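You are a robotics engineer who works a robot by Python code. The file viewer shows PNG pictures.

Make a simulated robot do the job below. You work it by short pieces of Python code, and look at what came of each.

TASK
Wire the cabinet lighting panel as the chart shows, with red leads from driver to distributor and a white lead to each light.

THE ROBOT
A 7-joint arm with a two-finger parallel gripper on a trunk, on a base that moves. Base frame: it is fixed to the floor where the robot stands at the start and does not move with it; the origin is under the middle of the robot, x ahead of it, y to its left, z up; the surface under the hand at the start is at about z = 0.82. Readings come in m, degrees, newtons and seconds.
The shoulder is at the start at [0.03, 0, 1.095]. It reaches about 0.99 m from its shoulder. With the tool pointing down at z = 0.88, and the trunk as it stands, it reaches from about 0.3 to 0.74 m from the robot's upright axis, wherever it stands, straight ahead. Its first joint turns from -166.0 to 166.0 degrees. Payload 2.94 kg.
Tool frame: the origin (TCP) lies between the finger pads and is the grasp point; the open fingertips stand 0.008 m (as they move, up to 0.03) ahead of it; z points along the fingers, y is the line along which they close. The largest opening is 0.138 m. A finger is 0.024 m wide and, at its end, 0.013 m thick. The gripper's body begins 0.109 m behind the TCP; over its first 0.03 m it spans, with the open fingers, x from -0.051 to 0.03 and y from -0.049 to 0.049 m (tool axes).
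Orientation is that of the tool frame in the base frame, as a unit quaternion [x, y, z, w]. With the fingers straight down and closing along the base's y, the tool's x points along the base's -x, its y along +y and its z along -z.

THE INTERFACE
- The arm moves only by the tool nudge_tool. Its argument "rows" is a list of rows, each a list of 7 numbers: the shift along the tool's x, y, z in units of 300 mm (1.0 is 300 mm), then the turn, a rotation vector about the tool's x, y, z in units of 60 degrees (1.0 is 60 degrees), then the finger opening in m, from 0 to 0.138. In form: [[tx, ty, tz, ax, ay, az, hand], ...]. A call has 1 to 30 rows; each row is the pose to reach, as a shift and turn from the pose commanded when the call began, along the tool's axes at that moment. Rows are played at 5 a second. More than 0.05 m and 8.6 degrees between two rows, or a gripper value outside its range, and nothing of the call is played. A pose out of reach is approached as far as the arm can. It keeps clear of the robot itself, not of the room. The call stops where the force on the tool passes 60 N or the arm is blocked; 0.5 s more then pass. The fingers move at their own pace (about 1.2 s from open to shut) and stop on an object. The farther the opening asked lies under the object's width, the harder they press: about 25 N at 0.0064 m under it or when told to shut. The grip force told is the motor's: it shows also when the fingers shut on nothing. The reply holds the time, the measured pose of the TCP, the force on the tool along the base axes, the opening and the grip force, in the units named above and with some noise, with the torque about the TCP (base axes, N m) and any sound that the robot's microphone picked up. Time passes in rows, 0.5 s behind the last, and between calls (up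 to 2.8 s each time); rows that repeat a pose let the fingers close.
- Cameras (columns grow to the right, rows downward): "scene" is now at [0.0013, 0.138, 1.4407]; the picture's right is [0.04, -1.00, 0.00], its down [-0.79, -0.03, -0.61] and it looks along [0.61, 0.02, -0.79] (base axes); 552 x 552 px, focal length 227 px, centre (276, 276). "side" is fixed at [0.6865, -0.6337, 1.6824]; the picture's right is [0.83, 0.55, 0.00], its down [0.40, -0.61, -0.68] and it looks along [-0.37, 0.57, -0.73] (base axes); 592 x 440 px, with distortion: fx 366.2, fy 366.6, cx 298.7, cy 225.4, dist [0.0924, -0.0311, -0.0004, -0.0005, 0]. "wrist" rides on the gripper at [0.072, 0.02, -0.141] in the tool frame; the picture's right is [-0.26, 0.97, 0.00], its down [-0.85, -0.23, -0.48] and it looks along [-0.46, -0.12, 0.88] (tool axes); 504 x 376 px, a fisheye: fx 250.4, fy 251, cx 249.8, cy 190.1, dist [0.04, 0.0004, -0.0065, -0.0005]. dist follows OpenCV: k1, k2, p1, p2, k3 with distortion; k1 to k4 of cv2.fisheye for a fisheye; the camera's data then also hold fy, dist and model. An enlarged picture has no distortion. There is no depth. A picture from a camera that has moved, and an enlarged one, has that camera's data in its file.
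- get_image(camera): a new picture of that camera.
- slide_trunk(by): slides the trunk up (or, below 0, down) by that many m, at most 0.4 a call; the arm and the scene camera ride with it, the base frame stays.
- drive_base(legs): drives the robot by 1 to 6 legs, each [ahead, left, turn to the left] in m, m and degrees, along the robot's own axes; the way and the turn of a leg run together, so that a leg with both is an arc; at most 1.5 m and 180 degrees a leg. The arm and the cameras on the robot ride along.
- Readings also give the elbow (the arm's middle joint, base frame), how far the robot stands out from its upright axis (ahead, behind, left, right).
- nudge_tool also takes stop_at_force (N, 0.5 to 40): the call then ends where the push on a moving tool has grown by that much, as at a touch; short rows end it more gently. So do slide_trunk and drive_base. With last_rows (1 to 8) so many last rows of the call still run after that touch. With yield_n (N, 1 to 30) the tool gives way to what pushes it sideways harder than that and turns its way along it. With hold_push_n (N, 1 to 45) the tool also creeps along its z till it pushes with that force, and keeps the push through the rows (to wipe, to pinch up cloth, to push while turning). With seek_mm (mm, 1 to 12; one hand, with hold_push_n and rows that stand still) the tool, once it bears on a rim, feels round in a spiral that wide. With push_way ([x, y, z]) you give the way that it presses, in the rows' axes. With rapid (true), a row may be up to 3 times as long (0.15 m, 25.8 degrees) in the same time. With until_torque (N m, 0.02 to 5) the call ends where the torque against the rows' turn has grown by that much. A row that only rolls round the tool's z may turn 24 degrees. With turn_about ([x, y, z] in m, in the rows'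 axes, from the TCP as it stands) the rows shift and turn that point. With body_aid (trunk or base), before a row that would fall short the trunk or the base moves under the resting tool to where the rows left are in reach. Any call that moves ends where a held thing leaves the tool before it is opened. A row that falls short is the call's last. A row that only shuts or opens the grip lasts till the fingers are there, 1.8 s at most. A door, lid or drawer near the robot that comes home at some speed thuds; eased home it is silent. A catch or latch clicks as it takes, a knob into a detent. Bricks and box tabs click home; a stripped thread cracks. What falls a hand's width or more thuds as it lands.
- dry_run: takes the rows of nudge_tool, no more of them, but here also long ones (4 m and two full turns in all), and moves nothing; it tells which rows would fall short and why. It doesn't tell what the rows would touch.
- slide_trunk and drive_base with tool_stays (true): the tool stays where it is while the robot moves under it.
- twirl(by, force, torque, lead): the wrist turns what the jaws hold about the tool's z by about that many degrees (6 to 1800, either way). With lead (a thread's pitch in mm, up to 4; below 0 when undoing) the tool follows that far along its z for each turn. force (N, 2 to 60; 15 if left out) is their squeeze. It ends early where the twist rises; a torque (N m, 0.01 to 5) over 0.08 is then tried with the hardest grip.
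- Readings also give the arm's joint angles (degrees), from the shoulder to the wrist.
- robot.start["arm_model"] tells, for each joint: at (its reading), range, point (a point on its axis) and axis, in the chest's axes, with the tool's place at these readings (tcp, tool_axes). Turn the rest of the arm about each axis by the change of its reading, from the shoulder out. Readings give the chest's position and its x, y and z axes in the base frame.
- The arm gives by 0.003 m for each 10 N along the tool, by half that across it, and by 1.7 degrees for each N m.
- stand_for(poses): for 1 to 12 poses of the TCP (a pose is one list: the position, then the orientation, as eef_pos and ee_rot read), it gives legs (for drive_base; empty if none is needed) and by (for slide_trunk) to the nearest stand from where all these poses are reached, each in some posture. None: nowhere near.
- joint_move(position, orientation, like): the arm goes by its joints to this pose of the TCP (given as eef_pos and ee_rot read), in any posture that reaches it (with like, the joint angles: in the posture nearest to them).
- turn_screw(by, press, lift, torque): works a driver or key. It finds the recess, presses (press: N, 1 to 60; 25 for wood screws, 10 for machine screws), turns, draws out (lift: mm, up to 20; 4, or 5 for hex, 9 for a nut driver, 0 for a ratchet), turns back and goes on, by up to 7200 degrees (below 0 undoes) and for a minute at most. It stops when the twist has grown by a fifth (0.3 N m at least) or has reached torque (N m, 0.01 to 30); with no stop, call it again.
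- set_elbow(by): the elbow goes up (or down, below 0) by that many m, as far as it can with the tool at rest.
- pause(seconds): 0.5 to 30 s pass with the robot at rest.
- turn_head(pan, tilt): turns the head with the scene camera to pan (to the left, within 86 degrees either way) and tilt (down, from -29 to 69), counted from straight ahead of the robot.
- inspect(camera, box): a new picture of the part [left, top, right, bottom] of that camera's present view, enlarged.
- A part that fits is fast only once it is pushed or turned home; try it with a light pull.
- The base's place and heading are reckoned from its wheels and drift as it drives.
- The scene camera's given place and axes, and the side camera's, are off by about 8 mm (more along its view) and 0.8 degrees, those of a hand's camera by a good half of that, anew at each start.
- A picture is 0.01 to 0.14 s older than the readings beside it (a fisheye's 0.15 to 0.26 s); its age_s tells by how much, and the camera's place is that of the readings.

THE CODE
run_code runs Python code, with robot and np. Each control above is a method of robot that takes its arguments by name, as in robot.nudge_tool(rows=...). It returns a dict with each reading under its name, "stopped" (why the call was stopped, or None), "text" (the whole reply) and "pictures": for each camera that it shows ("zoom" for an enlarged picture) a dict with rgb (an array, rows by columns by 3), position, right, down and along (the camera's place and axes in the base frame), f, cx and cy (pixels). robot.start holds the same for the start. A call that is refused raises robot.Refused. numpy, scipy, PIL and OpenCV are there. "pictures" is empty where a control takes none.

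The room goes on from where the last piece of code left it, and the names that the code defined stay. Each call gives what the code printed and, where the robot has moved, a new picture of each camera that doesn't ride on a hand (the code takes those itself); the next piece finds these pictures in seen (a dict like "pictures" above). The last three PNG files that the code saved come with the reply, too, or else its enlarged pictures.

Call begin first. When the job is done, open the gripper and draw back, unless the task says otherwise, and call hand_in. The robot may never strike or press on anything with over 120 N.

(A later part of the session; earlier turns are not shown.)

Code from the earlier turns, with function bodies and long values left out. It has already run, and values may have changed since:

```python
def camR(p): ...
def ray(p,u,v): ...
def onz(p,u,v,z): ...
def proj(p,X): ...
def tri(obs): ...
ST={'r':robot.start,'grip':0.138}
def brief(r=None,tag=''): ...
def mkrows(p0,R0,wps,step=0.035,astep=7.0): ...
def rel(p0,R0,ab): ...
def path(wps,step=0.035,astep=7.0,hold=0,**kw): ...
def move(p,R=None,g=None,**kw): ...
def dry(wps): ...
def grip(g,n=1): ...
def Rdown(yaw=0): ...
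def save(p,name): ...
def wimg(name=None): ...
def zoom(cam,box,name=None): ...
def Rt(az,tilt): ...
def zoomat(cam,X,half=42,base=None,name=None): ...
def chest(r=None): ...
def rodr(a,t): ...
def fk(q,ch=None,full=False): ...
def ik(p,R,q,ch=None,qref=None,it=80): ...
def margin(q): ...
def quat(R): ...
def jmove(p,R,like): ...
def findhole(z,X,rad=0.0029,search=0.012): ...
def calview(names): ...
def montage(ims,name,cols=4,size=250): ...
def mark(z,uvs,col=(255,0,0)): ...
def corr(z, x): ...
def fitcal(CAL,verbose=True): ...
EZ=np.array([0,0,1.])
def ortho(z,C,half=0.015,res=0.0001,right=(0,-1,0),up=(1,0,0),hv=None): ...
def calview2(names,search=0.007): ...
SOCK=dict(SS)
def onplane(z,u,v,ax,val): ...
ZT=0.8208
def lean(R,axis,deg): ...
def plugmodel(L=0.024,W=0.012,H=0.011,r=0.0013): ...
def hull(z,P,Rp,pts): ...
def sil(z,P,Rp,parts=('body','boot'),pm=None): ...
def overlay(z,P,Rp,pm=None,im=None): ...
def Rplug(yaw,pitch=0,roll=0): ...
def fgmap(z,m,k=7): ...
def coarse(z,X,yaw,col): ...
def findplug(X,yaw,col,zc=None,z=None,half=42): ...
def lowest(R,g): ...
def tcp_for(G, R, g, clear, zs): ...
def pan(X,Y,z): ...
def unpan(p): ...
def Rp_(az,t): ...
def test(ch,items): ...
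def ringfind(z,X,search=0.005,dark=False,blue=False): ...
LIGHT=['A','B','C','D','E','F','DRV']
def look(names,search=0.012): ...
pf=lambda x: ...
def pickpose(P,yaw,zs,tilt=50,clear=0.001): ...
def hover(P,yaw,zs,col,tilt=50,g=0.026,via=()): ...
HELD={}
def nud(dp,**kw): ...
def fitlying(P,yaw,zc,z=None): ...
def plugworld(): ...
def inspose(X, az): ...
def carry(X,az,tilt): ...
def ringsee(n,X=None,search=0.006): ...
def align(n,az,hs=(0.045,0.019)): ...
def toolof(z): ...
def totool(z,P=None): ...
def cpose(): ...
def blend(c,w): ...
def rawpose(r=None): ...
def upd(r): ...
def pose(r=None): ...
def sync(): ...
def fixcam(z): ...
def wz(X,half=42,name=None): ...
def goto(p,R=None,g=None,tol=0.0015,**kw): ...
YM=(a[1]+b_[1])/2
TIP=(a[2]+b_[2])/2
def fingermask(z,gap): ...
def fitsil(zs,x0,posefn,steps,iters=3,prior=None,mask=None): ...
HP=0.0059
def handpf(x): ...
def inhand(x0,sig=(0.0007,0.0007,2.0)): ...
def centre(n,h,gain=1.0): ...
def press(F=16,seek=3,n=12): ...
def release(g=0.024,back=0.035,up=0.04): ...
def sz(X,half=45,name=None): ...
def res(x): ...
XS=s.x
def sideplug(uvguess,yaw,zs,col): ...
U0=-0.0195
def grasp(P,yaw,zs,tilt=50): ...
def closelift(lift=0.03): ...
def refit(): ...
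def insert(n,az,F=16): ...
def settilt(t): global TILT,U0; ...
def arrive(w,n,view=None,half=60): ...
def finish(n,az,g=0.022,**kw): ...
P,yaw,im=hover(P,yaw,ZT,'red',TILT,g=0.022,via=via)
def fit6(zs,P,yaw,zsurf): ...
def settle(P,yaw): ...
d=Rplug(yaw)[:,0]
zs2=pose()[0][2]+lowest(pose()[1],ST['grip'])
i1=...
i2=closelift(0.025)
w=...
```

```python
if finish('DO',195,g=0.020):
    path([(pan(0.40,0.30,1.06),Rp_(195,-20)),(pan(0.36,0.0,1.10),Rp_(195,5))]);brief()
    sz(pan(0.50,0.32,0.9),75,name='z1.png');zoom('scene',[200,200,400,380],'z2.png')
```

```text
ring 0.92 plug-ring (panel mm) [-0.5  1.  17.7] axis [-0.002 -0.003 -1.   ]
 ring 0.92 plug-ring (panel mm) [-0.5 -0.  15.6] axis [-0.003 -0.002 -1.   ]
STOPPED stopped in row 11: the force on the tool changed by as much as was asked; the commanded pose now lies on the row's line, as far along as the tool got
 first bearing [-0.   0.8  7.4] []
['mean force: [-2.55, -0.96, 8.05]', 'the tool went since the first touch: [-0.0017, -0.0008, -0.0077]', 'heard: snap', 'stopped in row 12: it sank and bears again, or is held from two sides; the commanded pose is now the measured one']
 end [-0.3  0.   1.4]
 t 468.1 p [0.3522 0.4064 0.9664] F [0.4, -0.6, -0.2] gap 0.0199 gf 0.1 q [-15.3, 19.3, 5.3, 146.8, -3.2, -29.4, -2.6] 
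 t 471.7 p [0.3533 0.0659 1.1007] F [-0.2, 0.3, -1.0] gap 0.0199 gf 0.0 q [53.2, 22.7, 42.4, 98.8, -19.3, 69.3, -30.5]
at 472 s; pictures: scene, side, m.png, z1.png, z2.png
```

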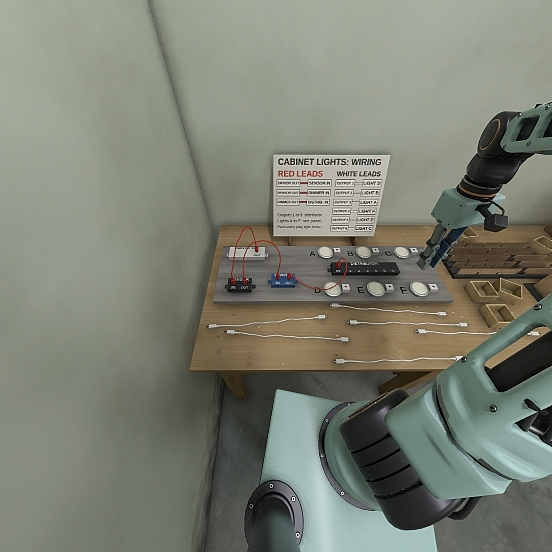

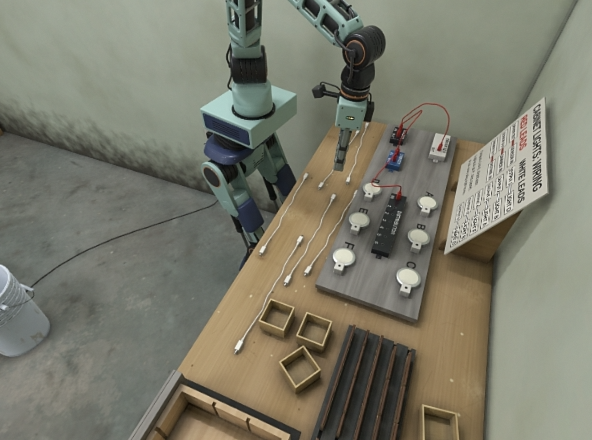

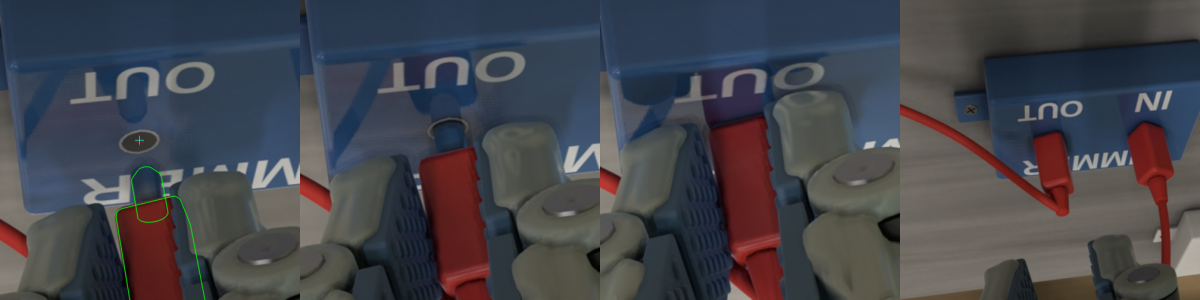

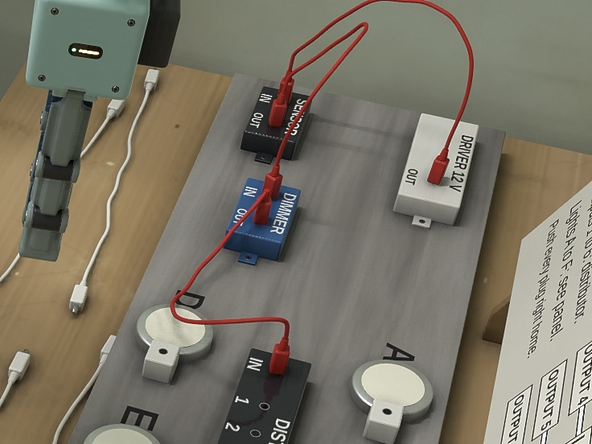

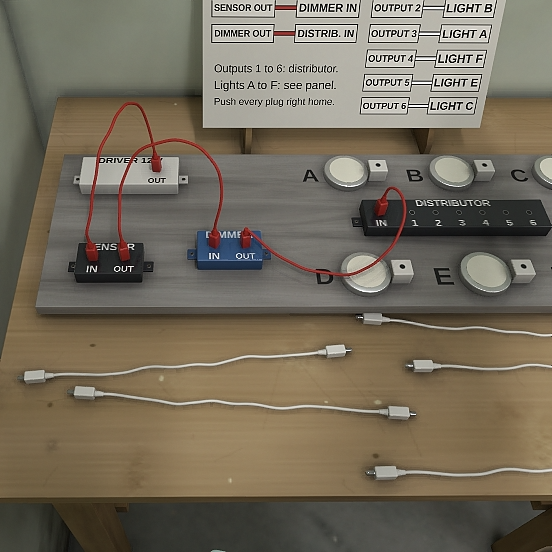

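```python
b=corr(robot.get_image(camera='side')['pictures']['side'],XS)
def sideplugX(X,yaw,zs,col):
    uv=proj(corr(robot.get_image(camera='side')['pictures']['side'],XS),pan(X[0],X[1],zs+HP))[0]; return sideplug(uv,yaw,zs,col)
P,yaw,im0=sideplugX((0.254,0.178),270,ZT,'white')
p,R=pickpose(P,yaw,ZT,TILT)
via=[(pan(0.30,0.12,1.03),Rp_(240,25),0.026),(p+[0,0,0.09],R,0.026)]
print(dry([v[:2] for v in via]+[(p,R)]))
P,yaw,im=hover(P,yaw,ZT,'white',TILT,via=via);montage([im0,im],'m.png',2,400)
```

```text
side: plug [0.2541 0.1619 0.8267] -93.7 0.83
every row is in reach
plug [0.2558 0.1597 0.8267] -94.0 0.84
 t 476.0 p [0.2132 0.2537 0.8812] F [0.7, -0.3, 0.3] gap 0.0261 gf 0.0 q [-6.4, 52.9, 37.1, 130.6, -70.9, 77.5, 8.5]
at 476 s; pictures: scene, side, m.png
```

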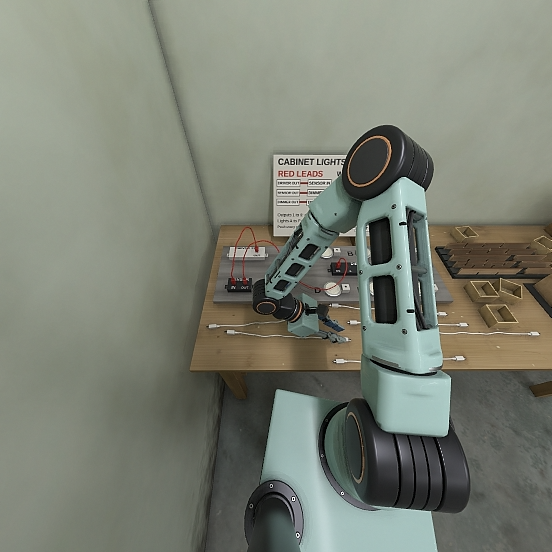

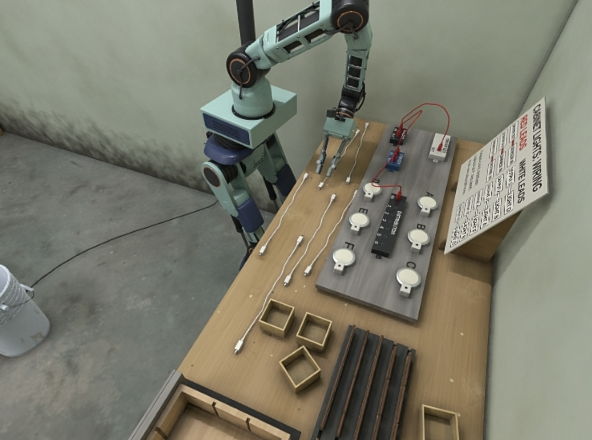

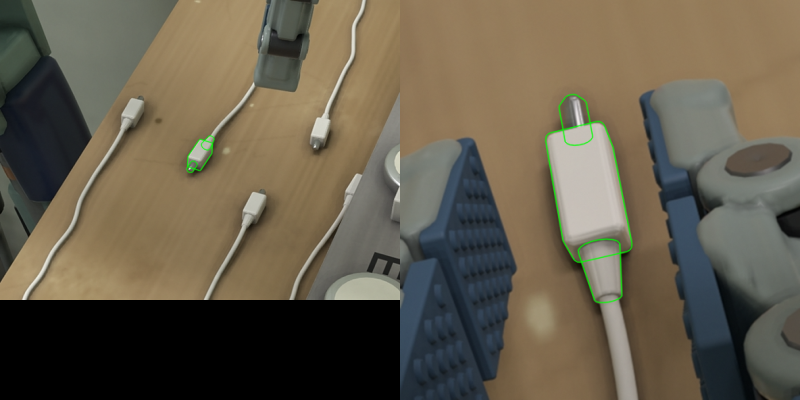

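```python
i1=grasp(P,yaw,ZT,TILT);i2=closelift()
save(i2,'z0.png')
w=[carry(pan(0.25,0.12,0.92),268,50),carry(pan(0.24,-0.04,0.94),268,45),carry(pan(0.36,-0.02,0.96),270,15),carry(pan(0.47,0.05,0.95),275,-20),inspose(SOCK['1']+EZ*0.045,280)]
arrive(w,'1',view=pan(0.38,0.18,0.87),half=65)
```

```text
STOPPED stopped in row 6: the force on the tool changed by as much as was asked; the commanded pose now lies on the row's line, as far along as the tool got
touch at 0.8205 expected 0.8208
before closing: in tool [0.0041 0.0006 0.0387] u0 -0.019 lat 0.0008 dir [ 0.6429 -0.0049  0.7659] 0.8
closed: gap 0.012 force 25.1 F [-0.1, 1.1, -0.6]
in hand [ 0.0036  0.0002  0.0386 40.4093 -0.3864] 0.44 was [ 0.0041 -0.0001  0.0387 40.0119  0.    ] gap 0.012 25.0
finger corner behind front face by 3.0 mm
every row is in reach
 t 495.5 p [0.4968 0.1862 0.949 ] F [-0.2, -0.4, 0.7] gap 0.012 gf 24.8 q [39.6, 74.0, 52.5, 54.2, -15.3, 86.8, -114.5] 
in hand [ 0.0036  0.0004  0.0386 40.5477 -0.3482] 0.35 was [ 0.0036  0.0002  0.0386 40.4093 -0.3864]
ring 0.91 [0.9389 2.2646 0.    ] [-2.5577 -3.9372 44.8899]
at 496 s; pictures: scene, side, z0.png, m.png
```

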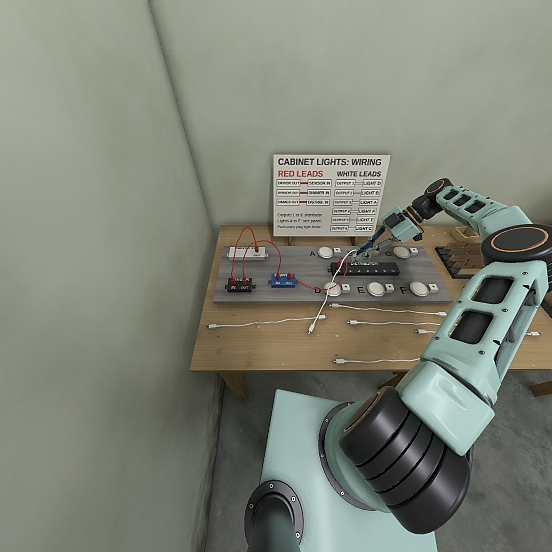

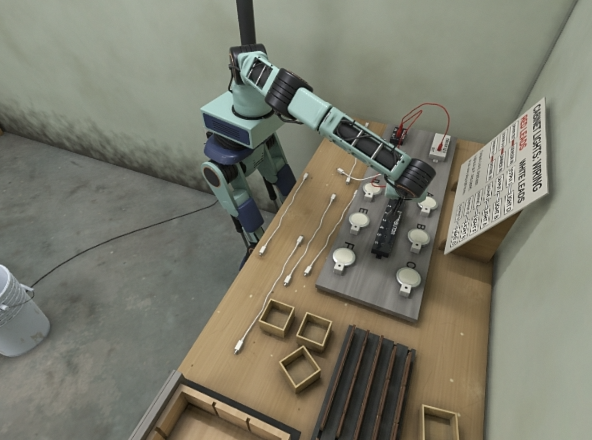

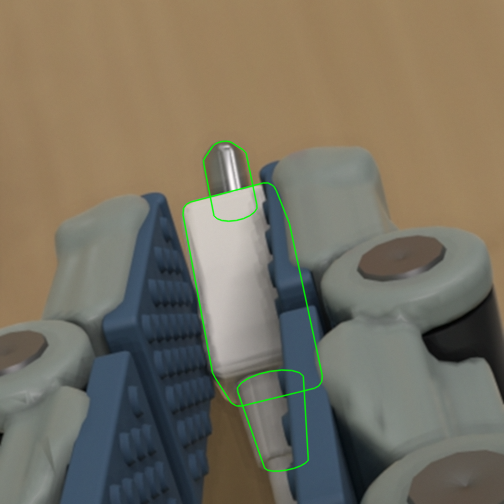

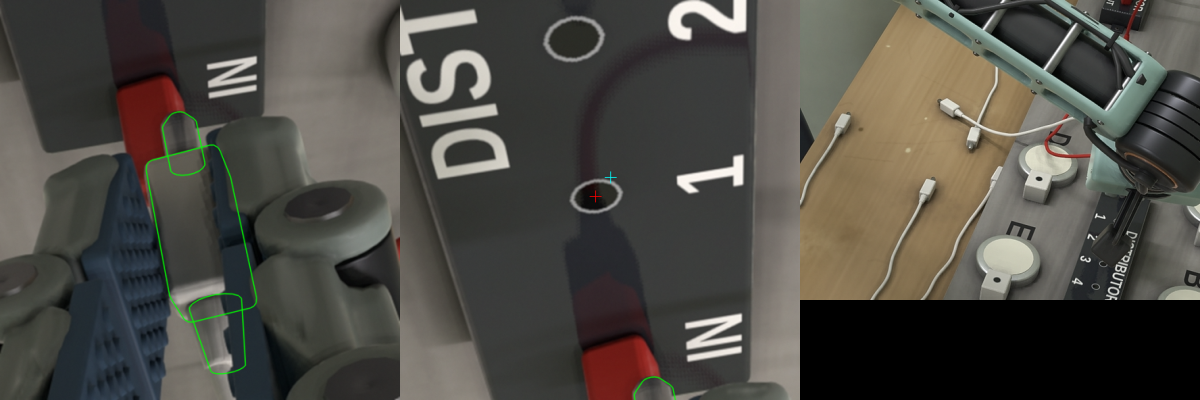

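```python
if finish('1',280):
    path([(pan(0.50,0.06,1.03),Rp_(270,-25)),(pan(0.40,0.05,1.07),Rp_(220,0))]);brief()
    sz(pan(0.38,0.2,0.87),50,name='z1.png')
```

```text
ring 0.81 plug-ring (panel mm) [-0.8 -1.1 17.5] axis [ 0.003 -0.007 -1.   ]
 ring 0.8 plug-ring (panel mm) [ 0.5  0.5 15.8] axis [ 0.003 -0.008 -1.   ]
STOPPED stopped in row 11: the force on the tool changed by as much as was asked; the commanded pose now lies on the row's line, as far along as the tool got
 first bearing [ 0.9 -0.4  7.8] []
['mean force: [-0.98, -2.25, 7.48]', 'the tool went since the first touch: [0.0003, -0.0022, -0.007]', 'heard: snap', 'stopped in row 12: it sank and bears again, or is held from two sides; the commanded pose is now the measured one']
 end [-0.1 -0.5  0.1]
 t 508.0 p [0.5069 0.1658 0.966 ] F [-0.3, -0.7, 0.4] gap 0.022 gf 0.1 q [36.9, 77.5, 52.2, 41.5, -13.2, 96.5, -117.8] 
 t 510.8 p [0.3847 0.1218 1.0697] F [0.5, 0.5, 1.0] gap 0.022 gf 0.2 q [44.3, 23.2, 38.3, 102.2, -16.4, 60.1, -50.5]
at 511 s; pictures: scene, side, m.png, z1.png
```

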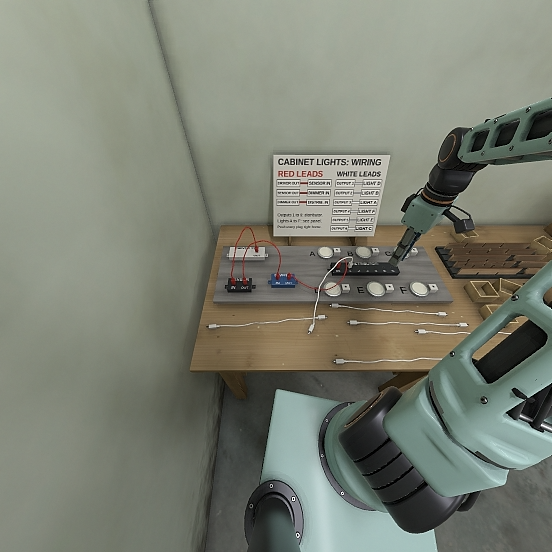

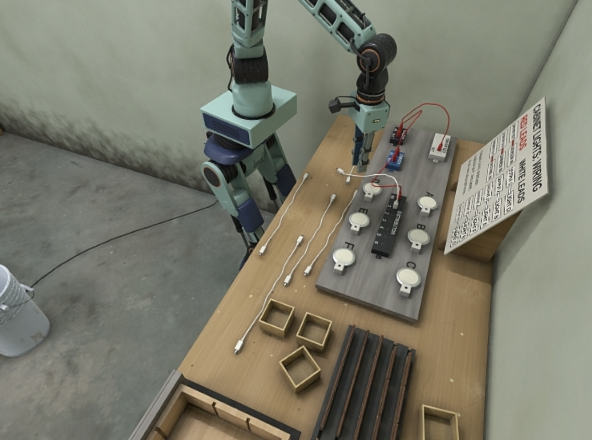

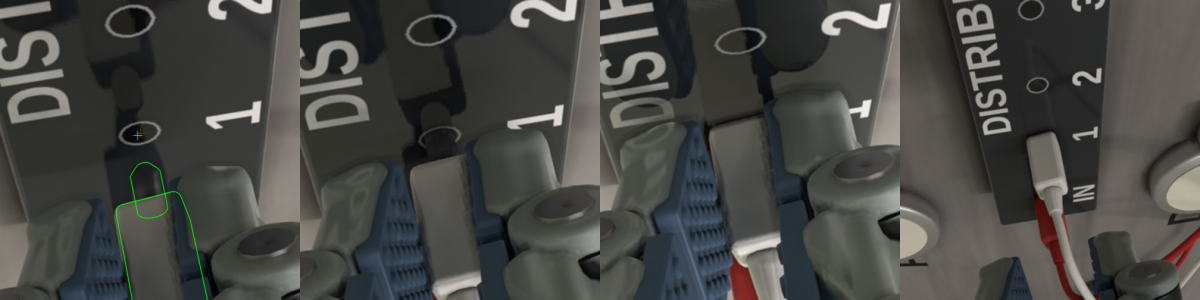

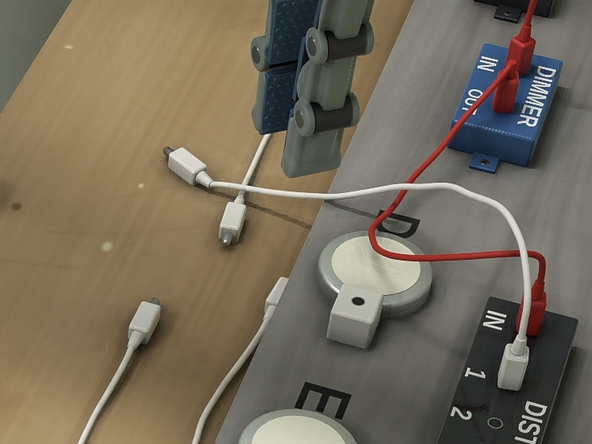

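```python
settilt(45)
P,yaw,im0=sideplug((340,171),150,ZT,'white')
p,R=pickpose(P,yaw,ZT,TILT)
via=[(pan(0.36,0.18,1.03),Rp_(175,20),0.022),(p+[0,0,0.10],R,0.022)]
print(dry([v[:2] for v in via]+[(p,R)]))
P,yaw,im=hover(P,yaw,ZT,'white',TILT,g=0.022,via=via);montage([im0,im],'m.png',2,400)
```

```text
side: plug [0.2831 0.2816 0.8267] 147.8 0.81
every row is in reach
plug [0.282  0.2809 0.8267] 149.8 0.85
 t 515.7 p [0.2676 0.3121 0.8834] F [0.4, 0.4, 0.1] gap 0.022 gf 0.0 q [16.3, 55.2, 23.1, 96.6, -0.6, 72.0, 27.0]
at 516 s; pictures: scene, side, m.png
```

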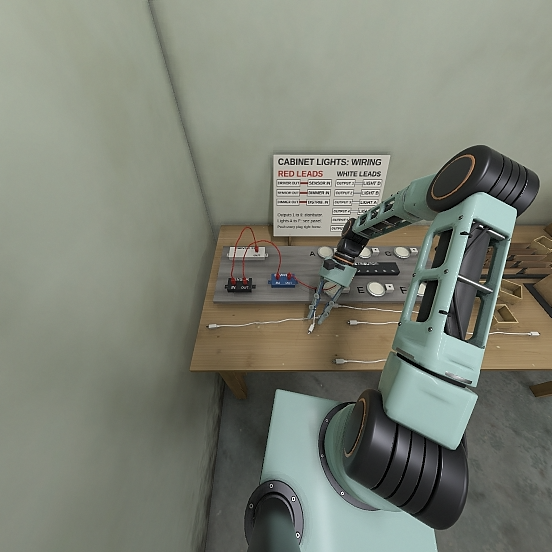

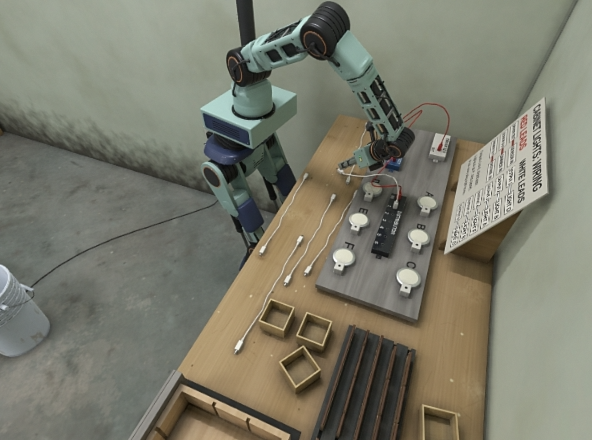

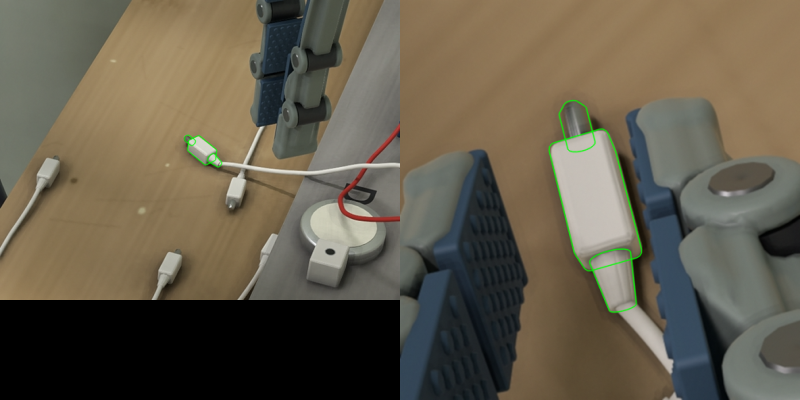

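```python
def grasp(P,yaw,zs,tilt=50):
    p,R=pickpose(P,yaw,zs,tilt)
    r=move(p+EZ*0.014,R,step=0.008,stop_at_force=8)
    if r['stopped']: brief(); raise RuntimeError('touched early')
    r=goto(p+EZ*0.005,R,step=0.004,stop_at_force=8,tol=0.002)
    r=nud([0,0,-0.011],step=0.0012,stop_at_force=3.5); hit=r['stopped']
    sync(); zs2=pose()[0][2]+lowest(pose()[1],ST['grip'])
    print('touch at',round(zs2,4),'expected',zs)
    if not hit or abs(zs2-zs)>0.003: raise RuntimeError('odd touch')
    nud([0,0,0.0012],hold=2)
    return settle(P,yaw)
i1=grasp(P,yaw,ZT,TILT);i2=closelift(0.025)
montage([i1,i2],'z0.png',2,300)
w=[carry(pan(0.305,0.26,0.93),155,35),carry(pan(0.35,0.20,0.98),190,0),carry(pan(0.40,0.14,0.97),220,-30),inspose(SOCK['D']+EZ*0.045,225)]
arrive(w,'D',view=pan(0.46,0.15,0.9),half=55)
```

```text
STOPPED stopped in row 9: the force on the tool changed by as much as was asked; the commanded pose now lies on the row's line, as far along as the tool got
touch at 0.8222 expected 0.8208
before closing: in tool [ 0.0051 -0.0001  0.0372] u0 -0.019 lat -0.0 dir [0.7076 0.0014 0.7066] 0.78
before closing: in tool [ 0.0056 -0.0005  0.0378] u0 -0.0198 lat -0.0005 dir [0.7076 0.0032 0.7067] 0.77
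closed: gap 0.0117 force 25.1 F [0.4, -0.2, 0.0]
in hand [ 0.0056  0.0001  0.0378 45.0849 -0.0597] 0.43 was [ 0.0056 -0.0001  0.0378 45.0364  0.    ] gap 0.0117 25.2
finger corner behind front face by 2.8 mm
every row is in reach
 t 532.8 p [0.3811 0.2028 0.9474] F [-0.6, 0.0, -0.4] gap 0.0117 gf 25.6 q [76.4, 51.7, 57.0, 124.2, 11.7, 20.3, -100.1] 
in hand [ 0.0054  0.0004  0.0378 45.1627 -0.0219] 0.37 was [ 0.0056  0.0001  0.0378 45.0849 -0.0597]
ring 0.99 [2.4462 0.5534 0.    ] [-3.052  -0.4987 45.5466]
at 533 s; pictures: scene, side, z0.png, m.png
```

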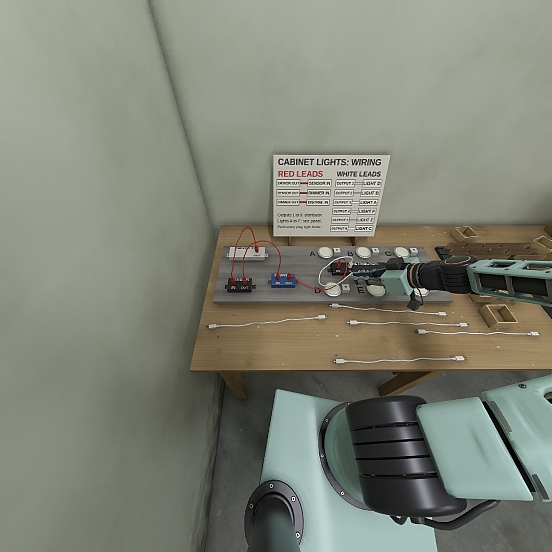

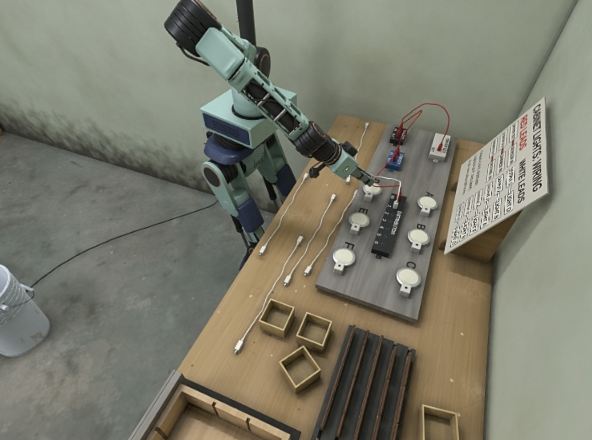

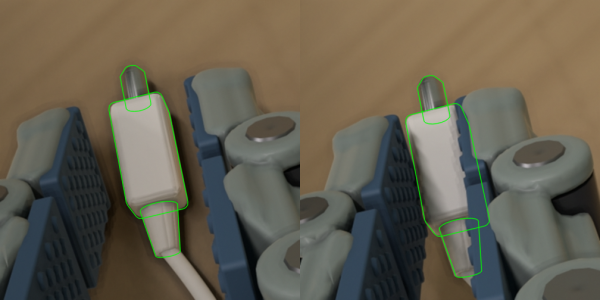

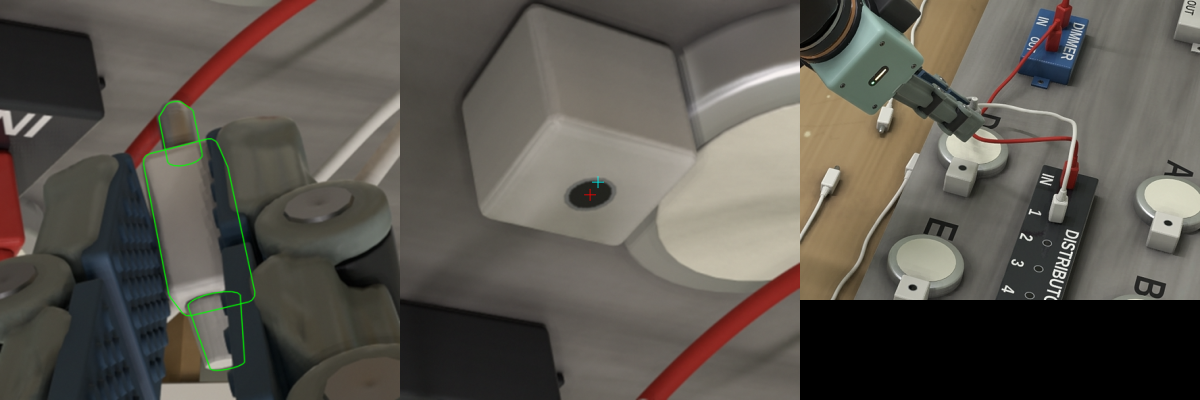

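```python
if finish('D',225):
    path([(pan(0.36,0.08,1.02),Rp_(225,-25)),(pan(0.33,-0.05,1.07),Rp_(220,0))]);brief()
    zoom('scene',[280,220,480,380],'z2.png')
```

```text
ring 0.98 plug-ring (panel mm) [-0.9 -0.4 18.9] axis [-0.004  0.004 -1.   ]
 ring 0.97 plug-ring (panel mm) [ 1.2  0.8 14.6] axis [-0.004  0.003 -1.   ]
STOPPED stopped in row 11: the force on the tool changed by as much as was asked; the commanded pose now lies on the row's line, as far along as the tool got
 first bearing [-0.9 -0.4  7.5] []
['mean force: [-0.31, -1.66, 7.33]', 'the tool went since the first touch: [-0.0011, -0.0012, -0.007]', 'heard: snap', 'stopped in row 12: it sank and bears again, or is held from two sides; the commanded pose is now the measured one']
 end [-0.1 -0.6  0.5]
 t 546.3 p [0.3685 0.1812 0.966 ] F [-0.5, -0.6, -0.6] gap 0.0222 gf 0.0 q [83.6, 52.5, 60.3, 124.5, 10.2, 24.5, -100.9] 
 t 548.6 p [0.3353 0.0127 1.0668] F [0.7, 0.2, -0.4] gap 0.0222 gf 0.0 q [60.2, 22.6, 38.7, 103.6, -15.8, 59.5, -66.3]
at 549 s; pictures: scene, side, m.png, z2.png
```

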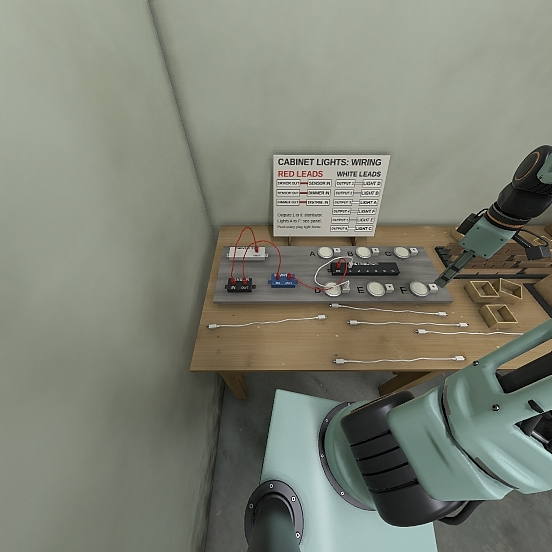

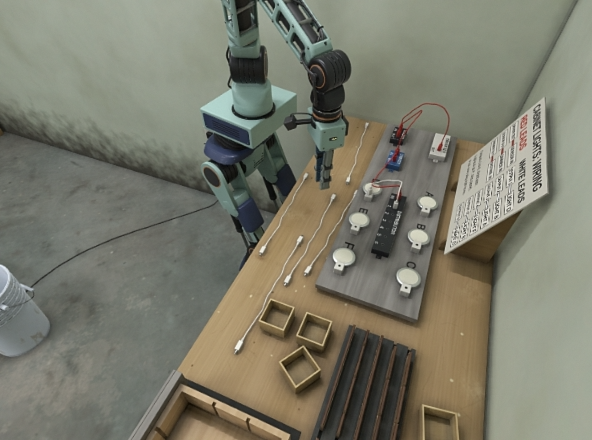

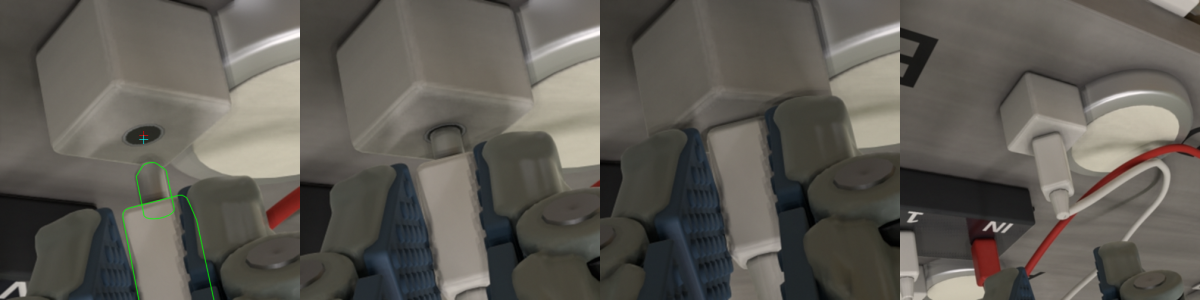

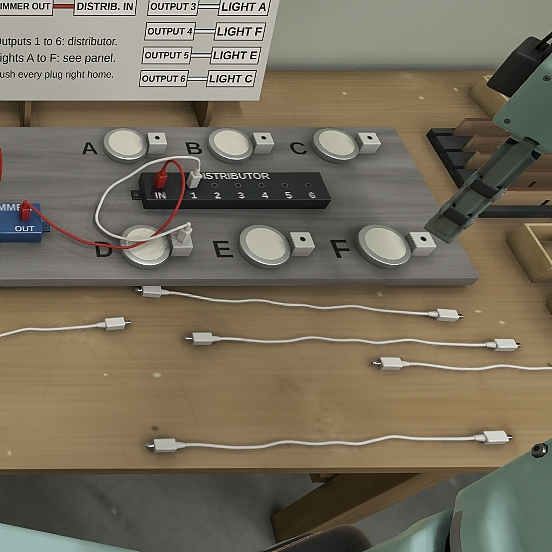

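```python
settilt(50)
P,yaw,im0=sideplugX((0.192,-0.16),270,ZT,'white')
p,R=pickpose(P,yaw,ZT,TILT)
via=[(pan(0.26,-0.15,1.02),Rp_(255,25),0.024),(p+[0,0,0.09],R,0.024)]
t=dry([v[:2] for v in via]+[(p,R)]);print(t)
if 'every' in t:
    P,yaw,im=hover(P,yaw,ZT,'white',TILT,g=0.024,via=via);montage([im0,im],'m.png',2,400)
```

```text
side: plug [ 0.1942 -0.1749  0.8267] -88.9 0.77
every row is in reach
plug [ 0.1971 -0.179   0.8267] -88.6 0.85
 t 552.4 p [ 0.2136 -0.0883  0.8819] F [0.0, 0.5, -0.1] gap 0.0235 gf 0.0 q [44.0, 44.7, 17.7, 143.2, -130.0, 63.5, -4.5]
at 552 s; pictures: scene, side, m.png
```

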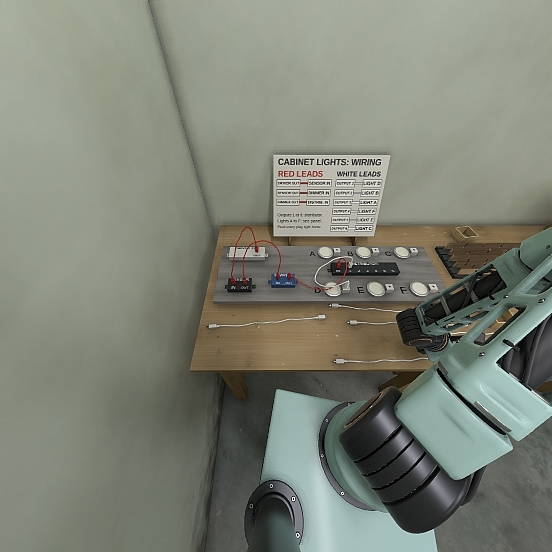

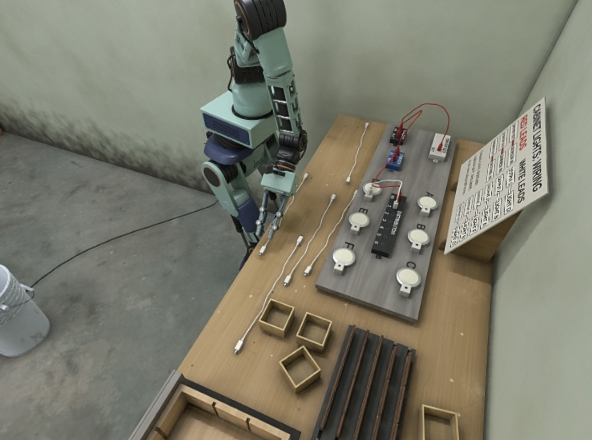

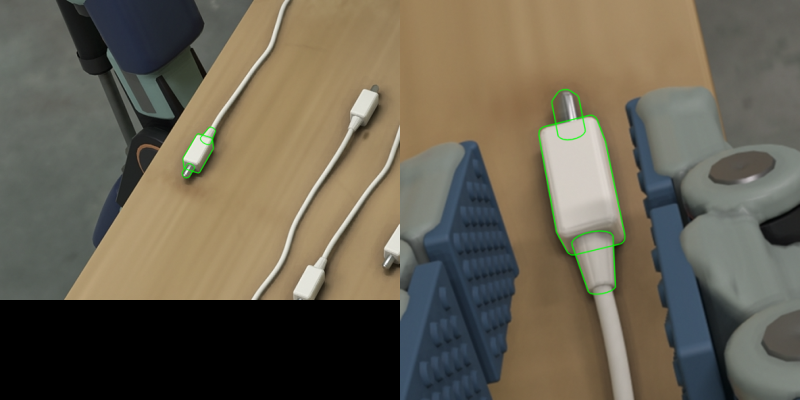

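```python
i1=grasp(P,yaw,ZT,TILT);i2=closelift()
w=[carry(pan(0.22,-0.16,0.92),272,40),carry(pan(0.28,-0.09,0.96),272,15)]
t=dry(w);print(t)
if 'every' in t:
    path(w,step=0.012,astep=4);brief()
    dv=pan(0.015,-0.168,0)
    r=upd(robot.drive_base(legs=[[float(dv[0]),float(dv[1]),0]]));brief();print(r['robot x, y, heading'],unpan(np.array(r['chest position'])))
montage([i1,i2],'m.png',2,300)
```

```text
STOPPED stopped in row 8: the force on the tool changed by as much as was asked; the commanded pose now lies on the row's line, as far along as the tool got
touch at 0.8218 expected 0.8208
before closing: in tool [0.0046 0.0006 0.0392] u0 -0.0197 lat 0.0007 dir [ 0.6421 -0.0031  0.7666] 0.83
closed: gap 0.0119 force 25.1 F [0.2, 0.5, -0.3]
in hand [ 0.0045  0.0002  0.0392 40.2509 -0.4067] 0.46 was [ 0.0046 -0.0001  0.0392 39.952   0.    ] gap 0.0119 25.3
finger corner behind front face by 4.2 mm
every row is in reach
 t 564.5 p [ 0.2914 -0.0213  0.9977] F [0.0, -0.3, 0.0] gap 0.0119 gf 25.1 q [57.8, 19.6, 33.7, 122.3, -38.8, 37.9, -98.6] 
 t 566.4 p [ 0.3337 -0.1861  0.9965] F [-1.0, -1.3, -0.6] gap 0.0119 gf 24.7 q [58.2, 19.7, 33.9, 122.2, -38.3, 38.0, -99.3] 
[-0.0558, 0.0715, 0.2] [-0.0422  0.0792  1.1667]
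at 567 s; pictures: scene, side, m.png
```

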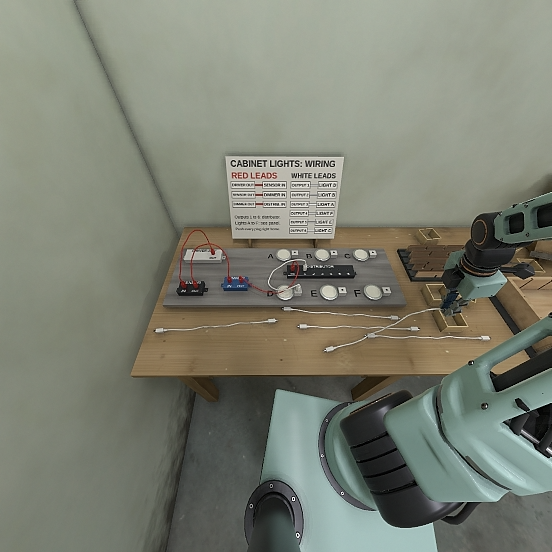

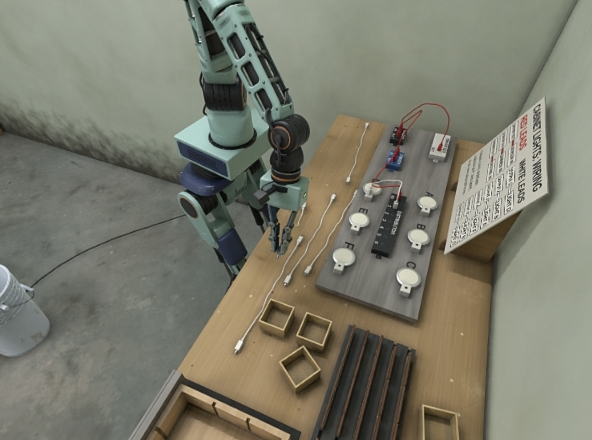

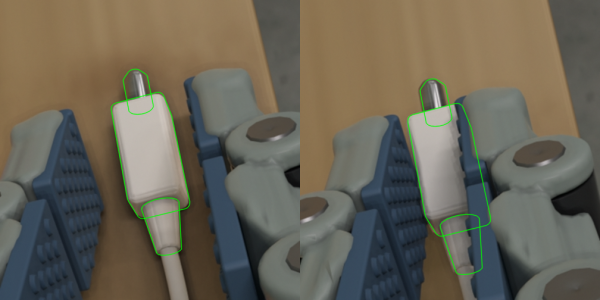

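```python
def reloc(names,search=0.011):
    ds=[]
    for n in names:
        b=sync(); o=SOCK[n]-b['position']; o/=np.linalg.norm(o)
        if -o[2]<0.5 or o@b['along']<0.75: continue
        z=wz(SOCK[n])
        if z is None: continue
        Y,sc,im=ringfind(z,SOCK[n],search,dark=n not in LIGHT)
        if sc>0.85: ds.append(Y-SOCK[n]); print(n,(unpan(Y-SOCK[n])*1000).round(1)[:2],end='; ')
    print(); return ds
path([carry(pan(0.41,-0.16,0.97),275,10)],step=0.012,astep=4)
ds=reloc(['3','4','5','6','B','C','E','F'])
path([carry(pan(0.48,-0.04,0.96),280,0)],step=0.012,astep=4)
ds+=reloc(['2','3','4','5','6','B','C','E','F'])
dm=np.median(ds,0);print(unpan(dm)*1000)
for n in SOCK: SOCK[n]=SOCK[n]+dm
w=[carry(pan(0.505,0.03,0.945),285,-25),inspose(SOCK['2']+EZ*0.045,285)]
arrive(w,'2',view=pan(0.38,0.06,0.87),half=65)
```

```text
B [1.4 0.8]; C [-0.1  1.5]; E [1.1 1.1]; F [1.1 1.2]; 
5 [1.4 2.9]; 6 [1.2 3.1]; B [1.6 2.7]; E [1.3 3.3]; F [1.7 3.5]; 
[1.4438 2.7795 0.    ]
every row is in reach
 t 576.4 p [0.5075 0.1608 0.9504] F [0.6, 0.5, -1.4] gap 0.0119 gf 25.1 q [34.2, 67.6, 52.9, 72.6, -11.9, 73.5, -108.3] 
in hand [ 0.0066  0.0002  0.0397 39.8323  0.3062] 0.34 was [ 0.0045  0.0002  0.0392 40.2509 -0.4067]
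ring 0.91 [0.2798 1.4737 0.    ] [ 1.1091 -2.3386 44.1398]
at 576 s; pictures: scene, side, m.png
```

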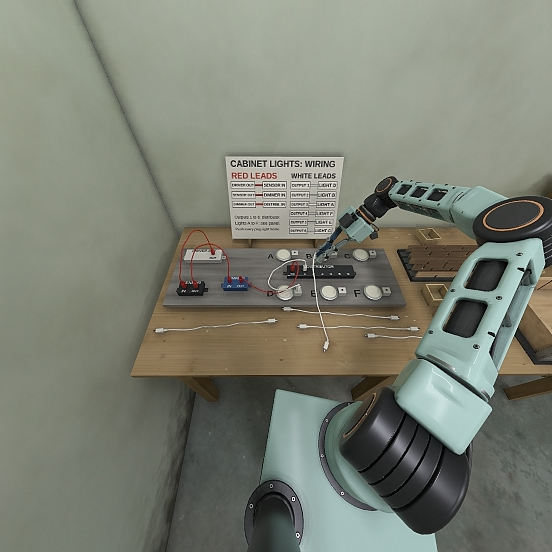

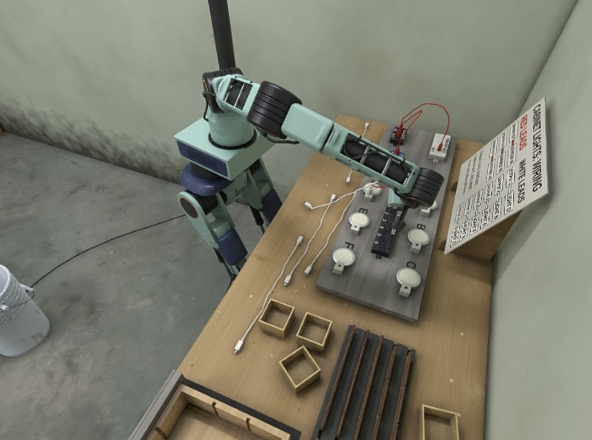

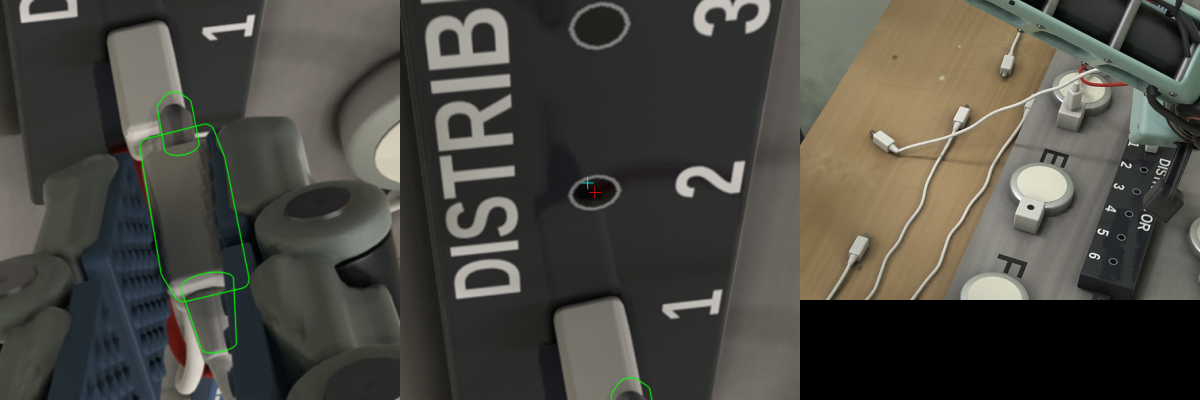

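```python
def sethand(x):
    Pt,Rtl,_=handpf(np.array(x)); HELD.update(x=np.array(x),P=Pt,R=Rtl)
sethand([0.0045,0.0002,0.0392,40.25,-0.3])
def refit():
    z=totool(zoom('wrist',[210,140,290,200])); return overlay(z,HELD['P'],HELD['R'])
if finish('2',285):
    path([(pan(0.50,0.02,1.03),Rp_(270,-25)),(pan(0.38,-0.03,1.07),Rp_(220,0))]);brief()
    sz(pan(0.36,0.08,0.87),50,name='z1.png')
```

```text
ring 0.84 plug-ring (panel mm) [ 0.4  2.3 18. ] axis [-0.001 -0.002 -1.   ]
 ring 0.81 plug-ring (panel mm) [-0.5 -0.7 16. ] axis [-0.001 -0.001 -1.   ]
STOPPED stopped in row 9: the force on the tool changed by as much as was asked; the commanded pose now lies on the row's line, as far along as the tool got
 first bearing [-1.3  0.7 10.3] []
['mean force: [0.69, -0.5, 6.84]', 'the tool went since the first touch: [0.0009, -0.001, -0.0073]', 'heard: snap', 'stopped in row 12: it sank and bears again, or is held from two sides; the commanded pose is now the measured one']
 end [ 0.2 -0.2  1.6]
 t 588.1 p [0.517  0.1391 0.9692] F [-0.1, 0.7, 0.0] gap 0.0218 gf 0.0 q [34.4, 68.2, 52.8, 66.9, -10.8, 79.7, -110.2] 
 t 590.9 p [0.38   0.0404 1.0691] F [0.2, -0.6, -0.3] gap 0.0218 gf 0.0 q [39.7, 13.1, 39.5, 114.9, -9.9, 54.9, -45.8]
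at 591 s; pictures: scene, side, m.png, z1.png
```

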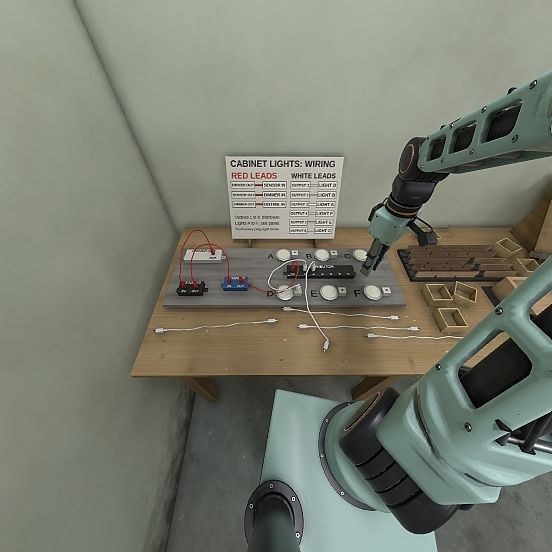

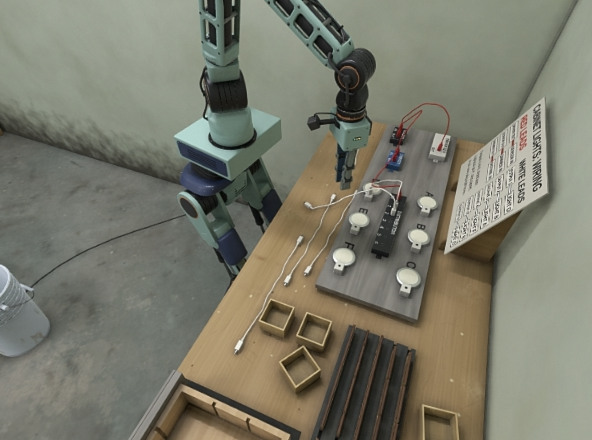

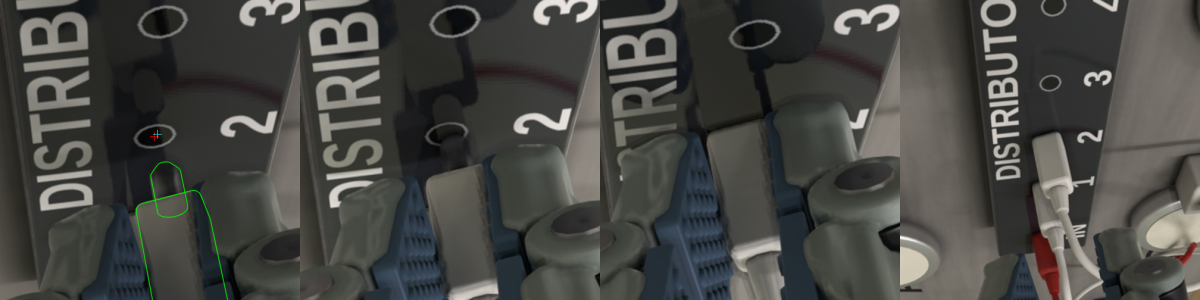

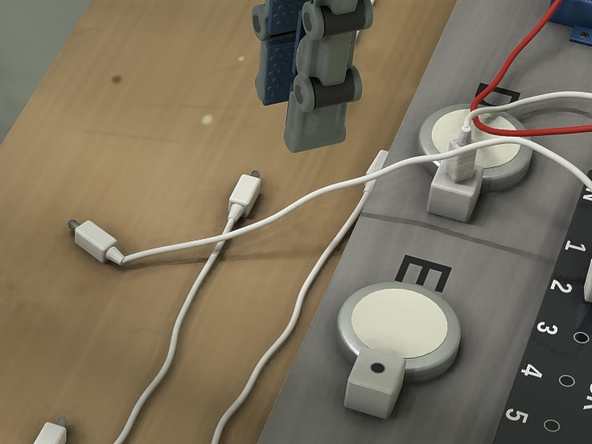

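```python
settilt(46)
P,yaw,im0=sideplug((309,206),150,ZT,'white')
p,R=pickpose(P,yaw,ZT,TILT)
via=[(pan(0.32,0.02,1.03),Rp_(175,20),0.024),(p+[0,0,0.10],R,0.024)]
t=dry([v[:2] for v in via]+[(p,R)]);print(t)
if 'every' in t:
    P,yaw,im=hover(P,yaw,ZT,'white',TILT,g=0.024,via=via)
    i1=grasp(P,yaw,ZT,TILT);i2=closelift(0.025)
    montage([im0,im,i1,i2],'m.png',4,300)
```

```text
side: plug [0.2383 0.0708 0.8267] 155.3 0.86
every row is in reach
plug [0.2391 0.0692 0.8267] 155.9 0.83
 t 594.9 p [0.2674 0.102  0.8842] F [-0.6, -0.8, 0.2] gap 0.0237 gf 0.2 q [19.9, 52.7, 22.7, 104.3, -6.9, 70.9, 20.9] 
STOPPED stopped in row 7: the force on the tool changed by as much as was asked; the commanded pose now lies on the row's line, as far along as the tool got
touch at 0.8211 expected 0.8208
before closing: in tool [0.0065 0.0001 0.0391] u0 -0.0212 lat 0.0003 dir [ 0.6951 -0.0074  0.7188] 0.76
closed: gap 0.0119 force 25.1 F [-0.6, 0.7, 0.6]
in hand [ 0.0064  0.0002  0.0391 44.1895 -0.3604] 0.46 was [ 0.0065 -0.0001  0.0391 44.0404  0.    ] gap 0.0119 25.3
finger corner behind front face by 4.5 mm
at 603 s; pictures: scene, side, m.png
```

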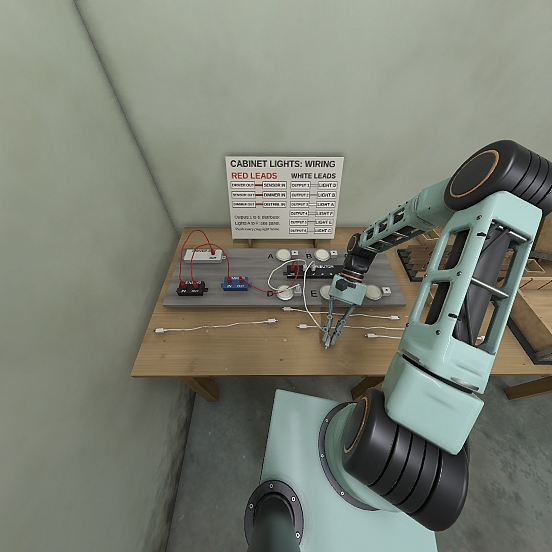

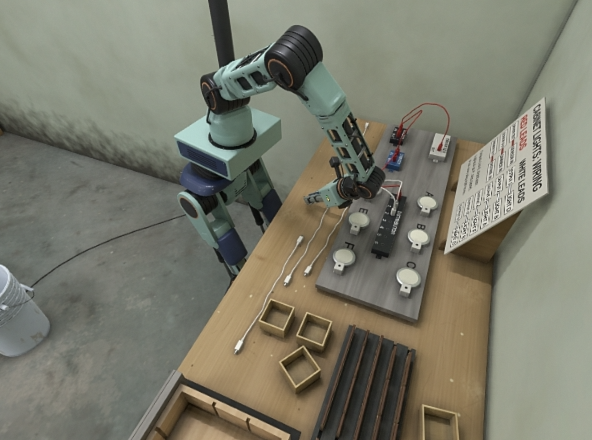

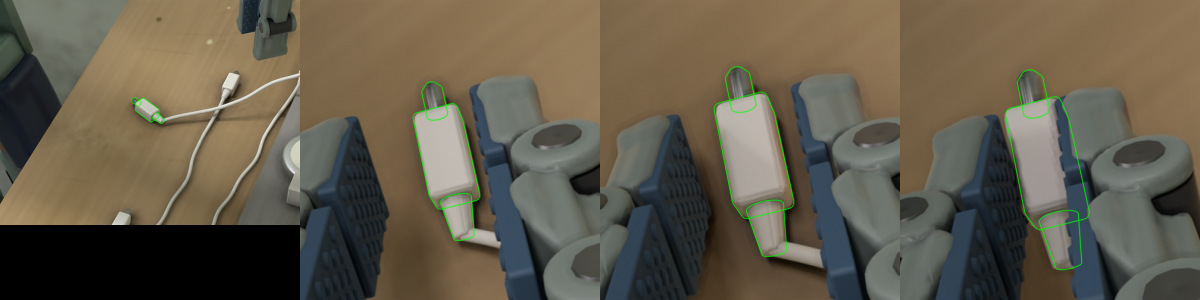

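```python
w=[carry(pan(0.28,0.07,0.93),160,42),carry(pan(0.36,0.08,1.04),185,25),carry(pan(0.50,0.10,1.10),220,0),carry(pan(0.63,0.09,1.06),245,-30),inspose(pan(0.63,0.03,0.98),255),inspose(SOCK['B']+EZ*0.045,255)]
arrive(w,'B',view=pan(0.54,0.05,0.92),half=55)
zoom('scene',[255,205,395,325],'z2.png')
```

```text
every row is in reach
 t 615.7 p [0.5989 0.0842 0.9463] F [-0.4, 0.2, 0.2] gap 0.0119 gf 24.3 q [42.5, 74.3, 57.8, 64.5, -12.5, 64.8, -93.0] 
ring 0.99 [ 0.0336 -1.4314  0.    ] [-1.3332  1.6696 42.8811]
at 616 s; pictures: scene, side, m.png, z2.png
```

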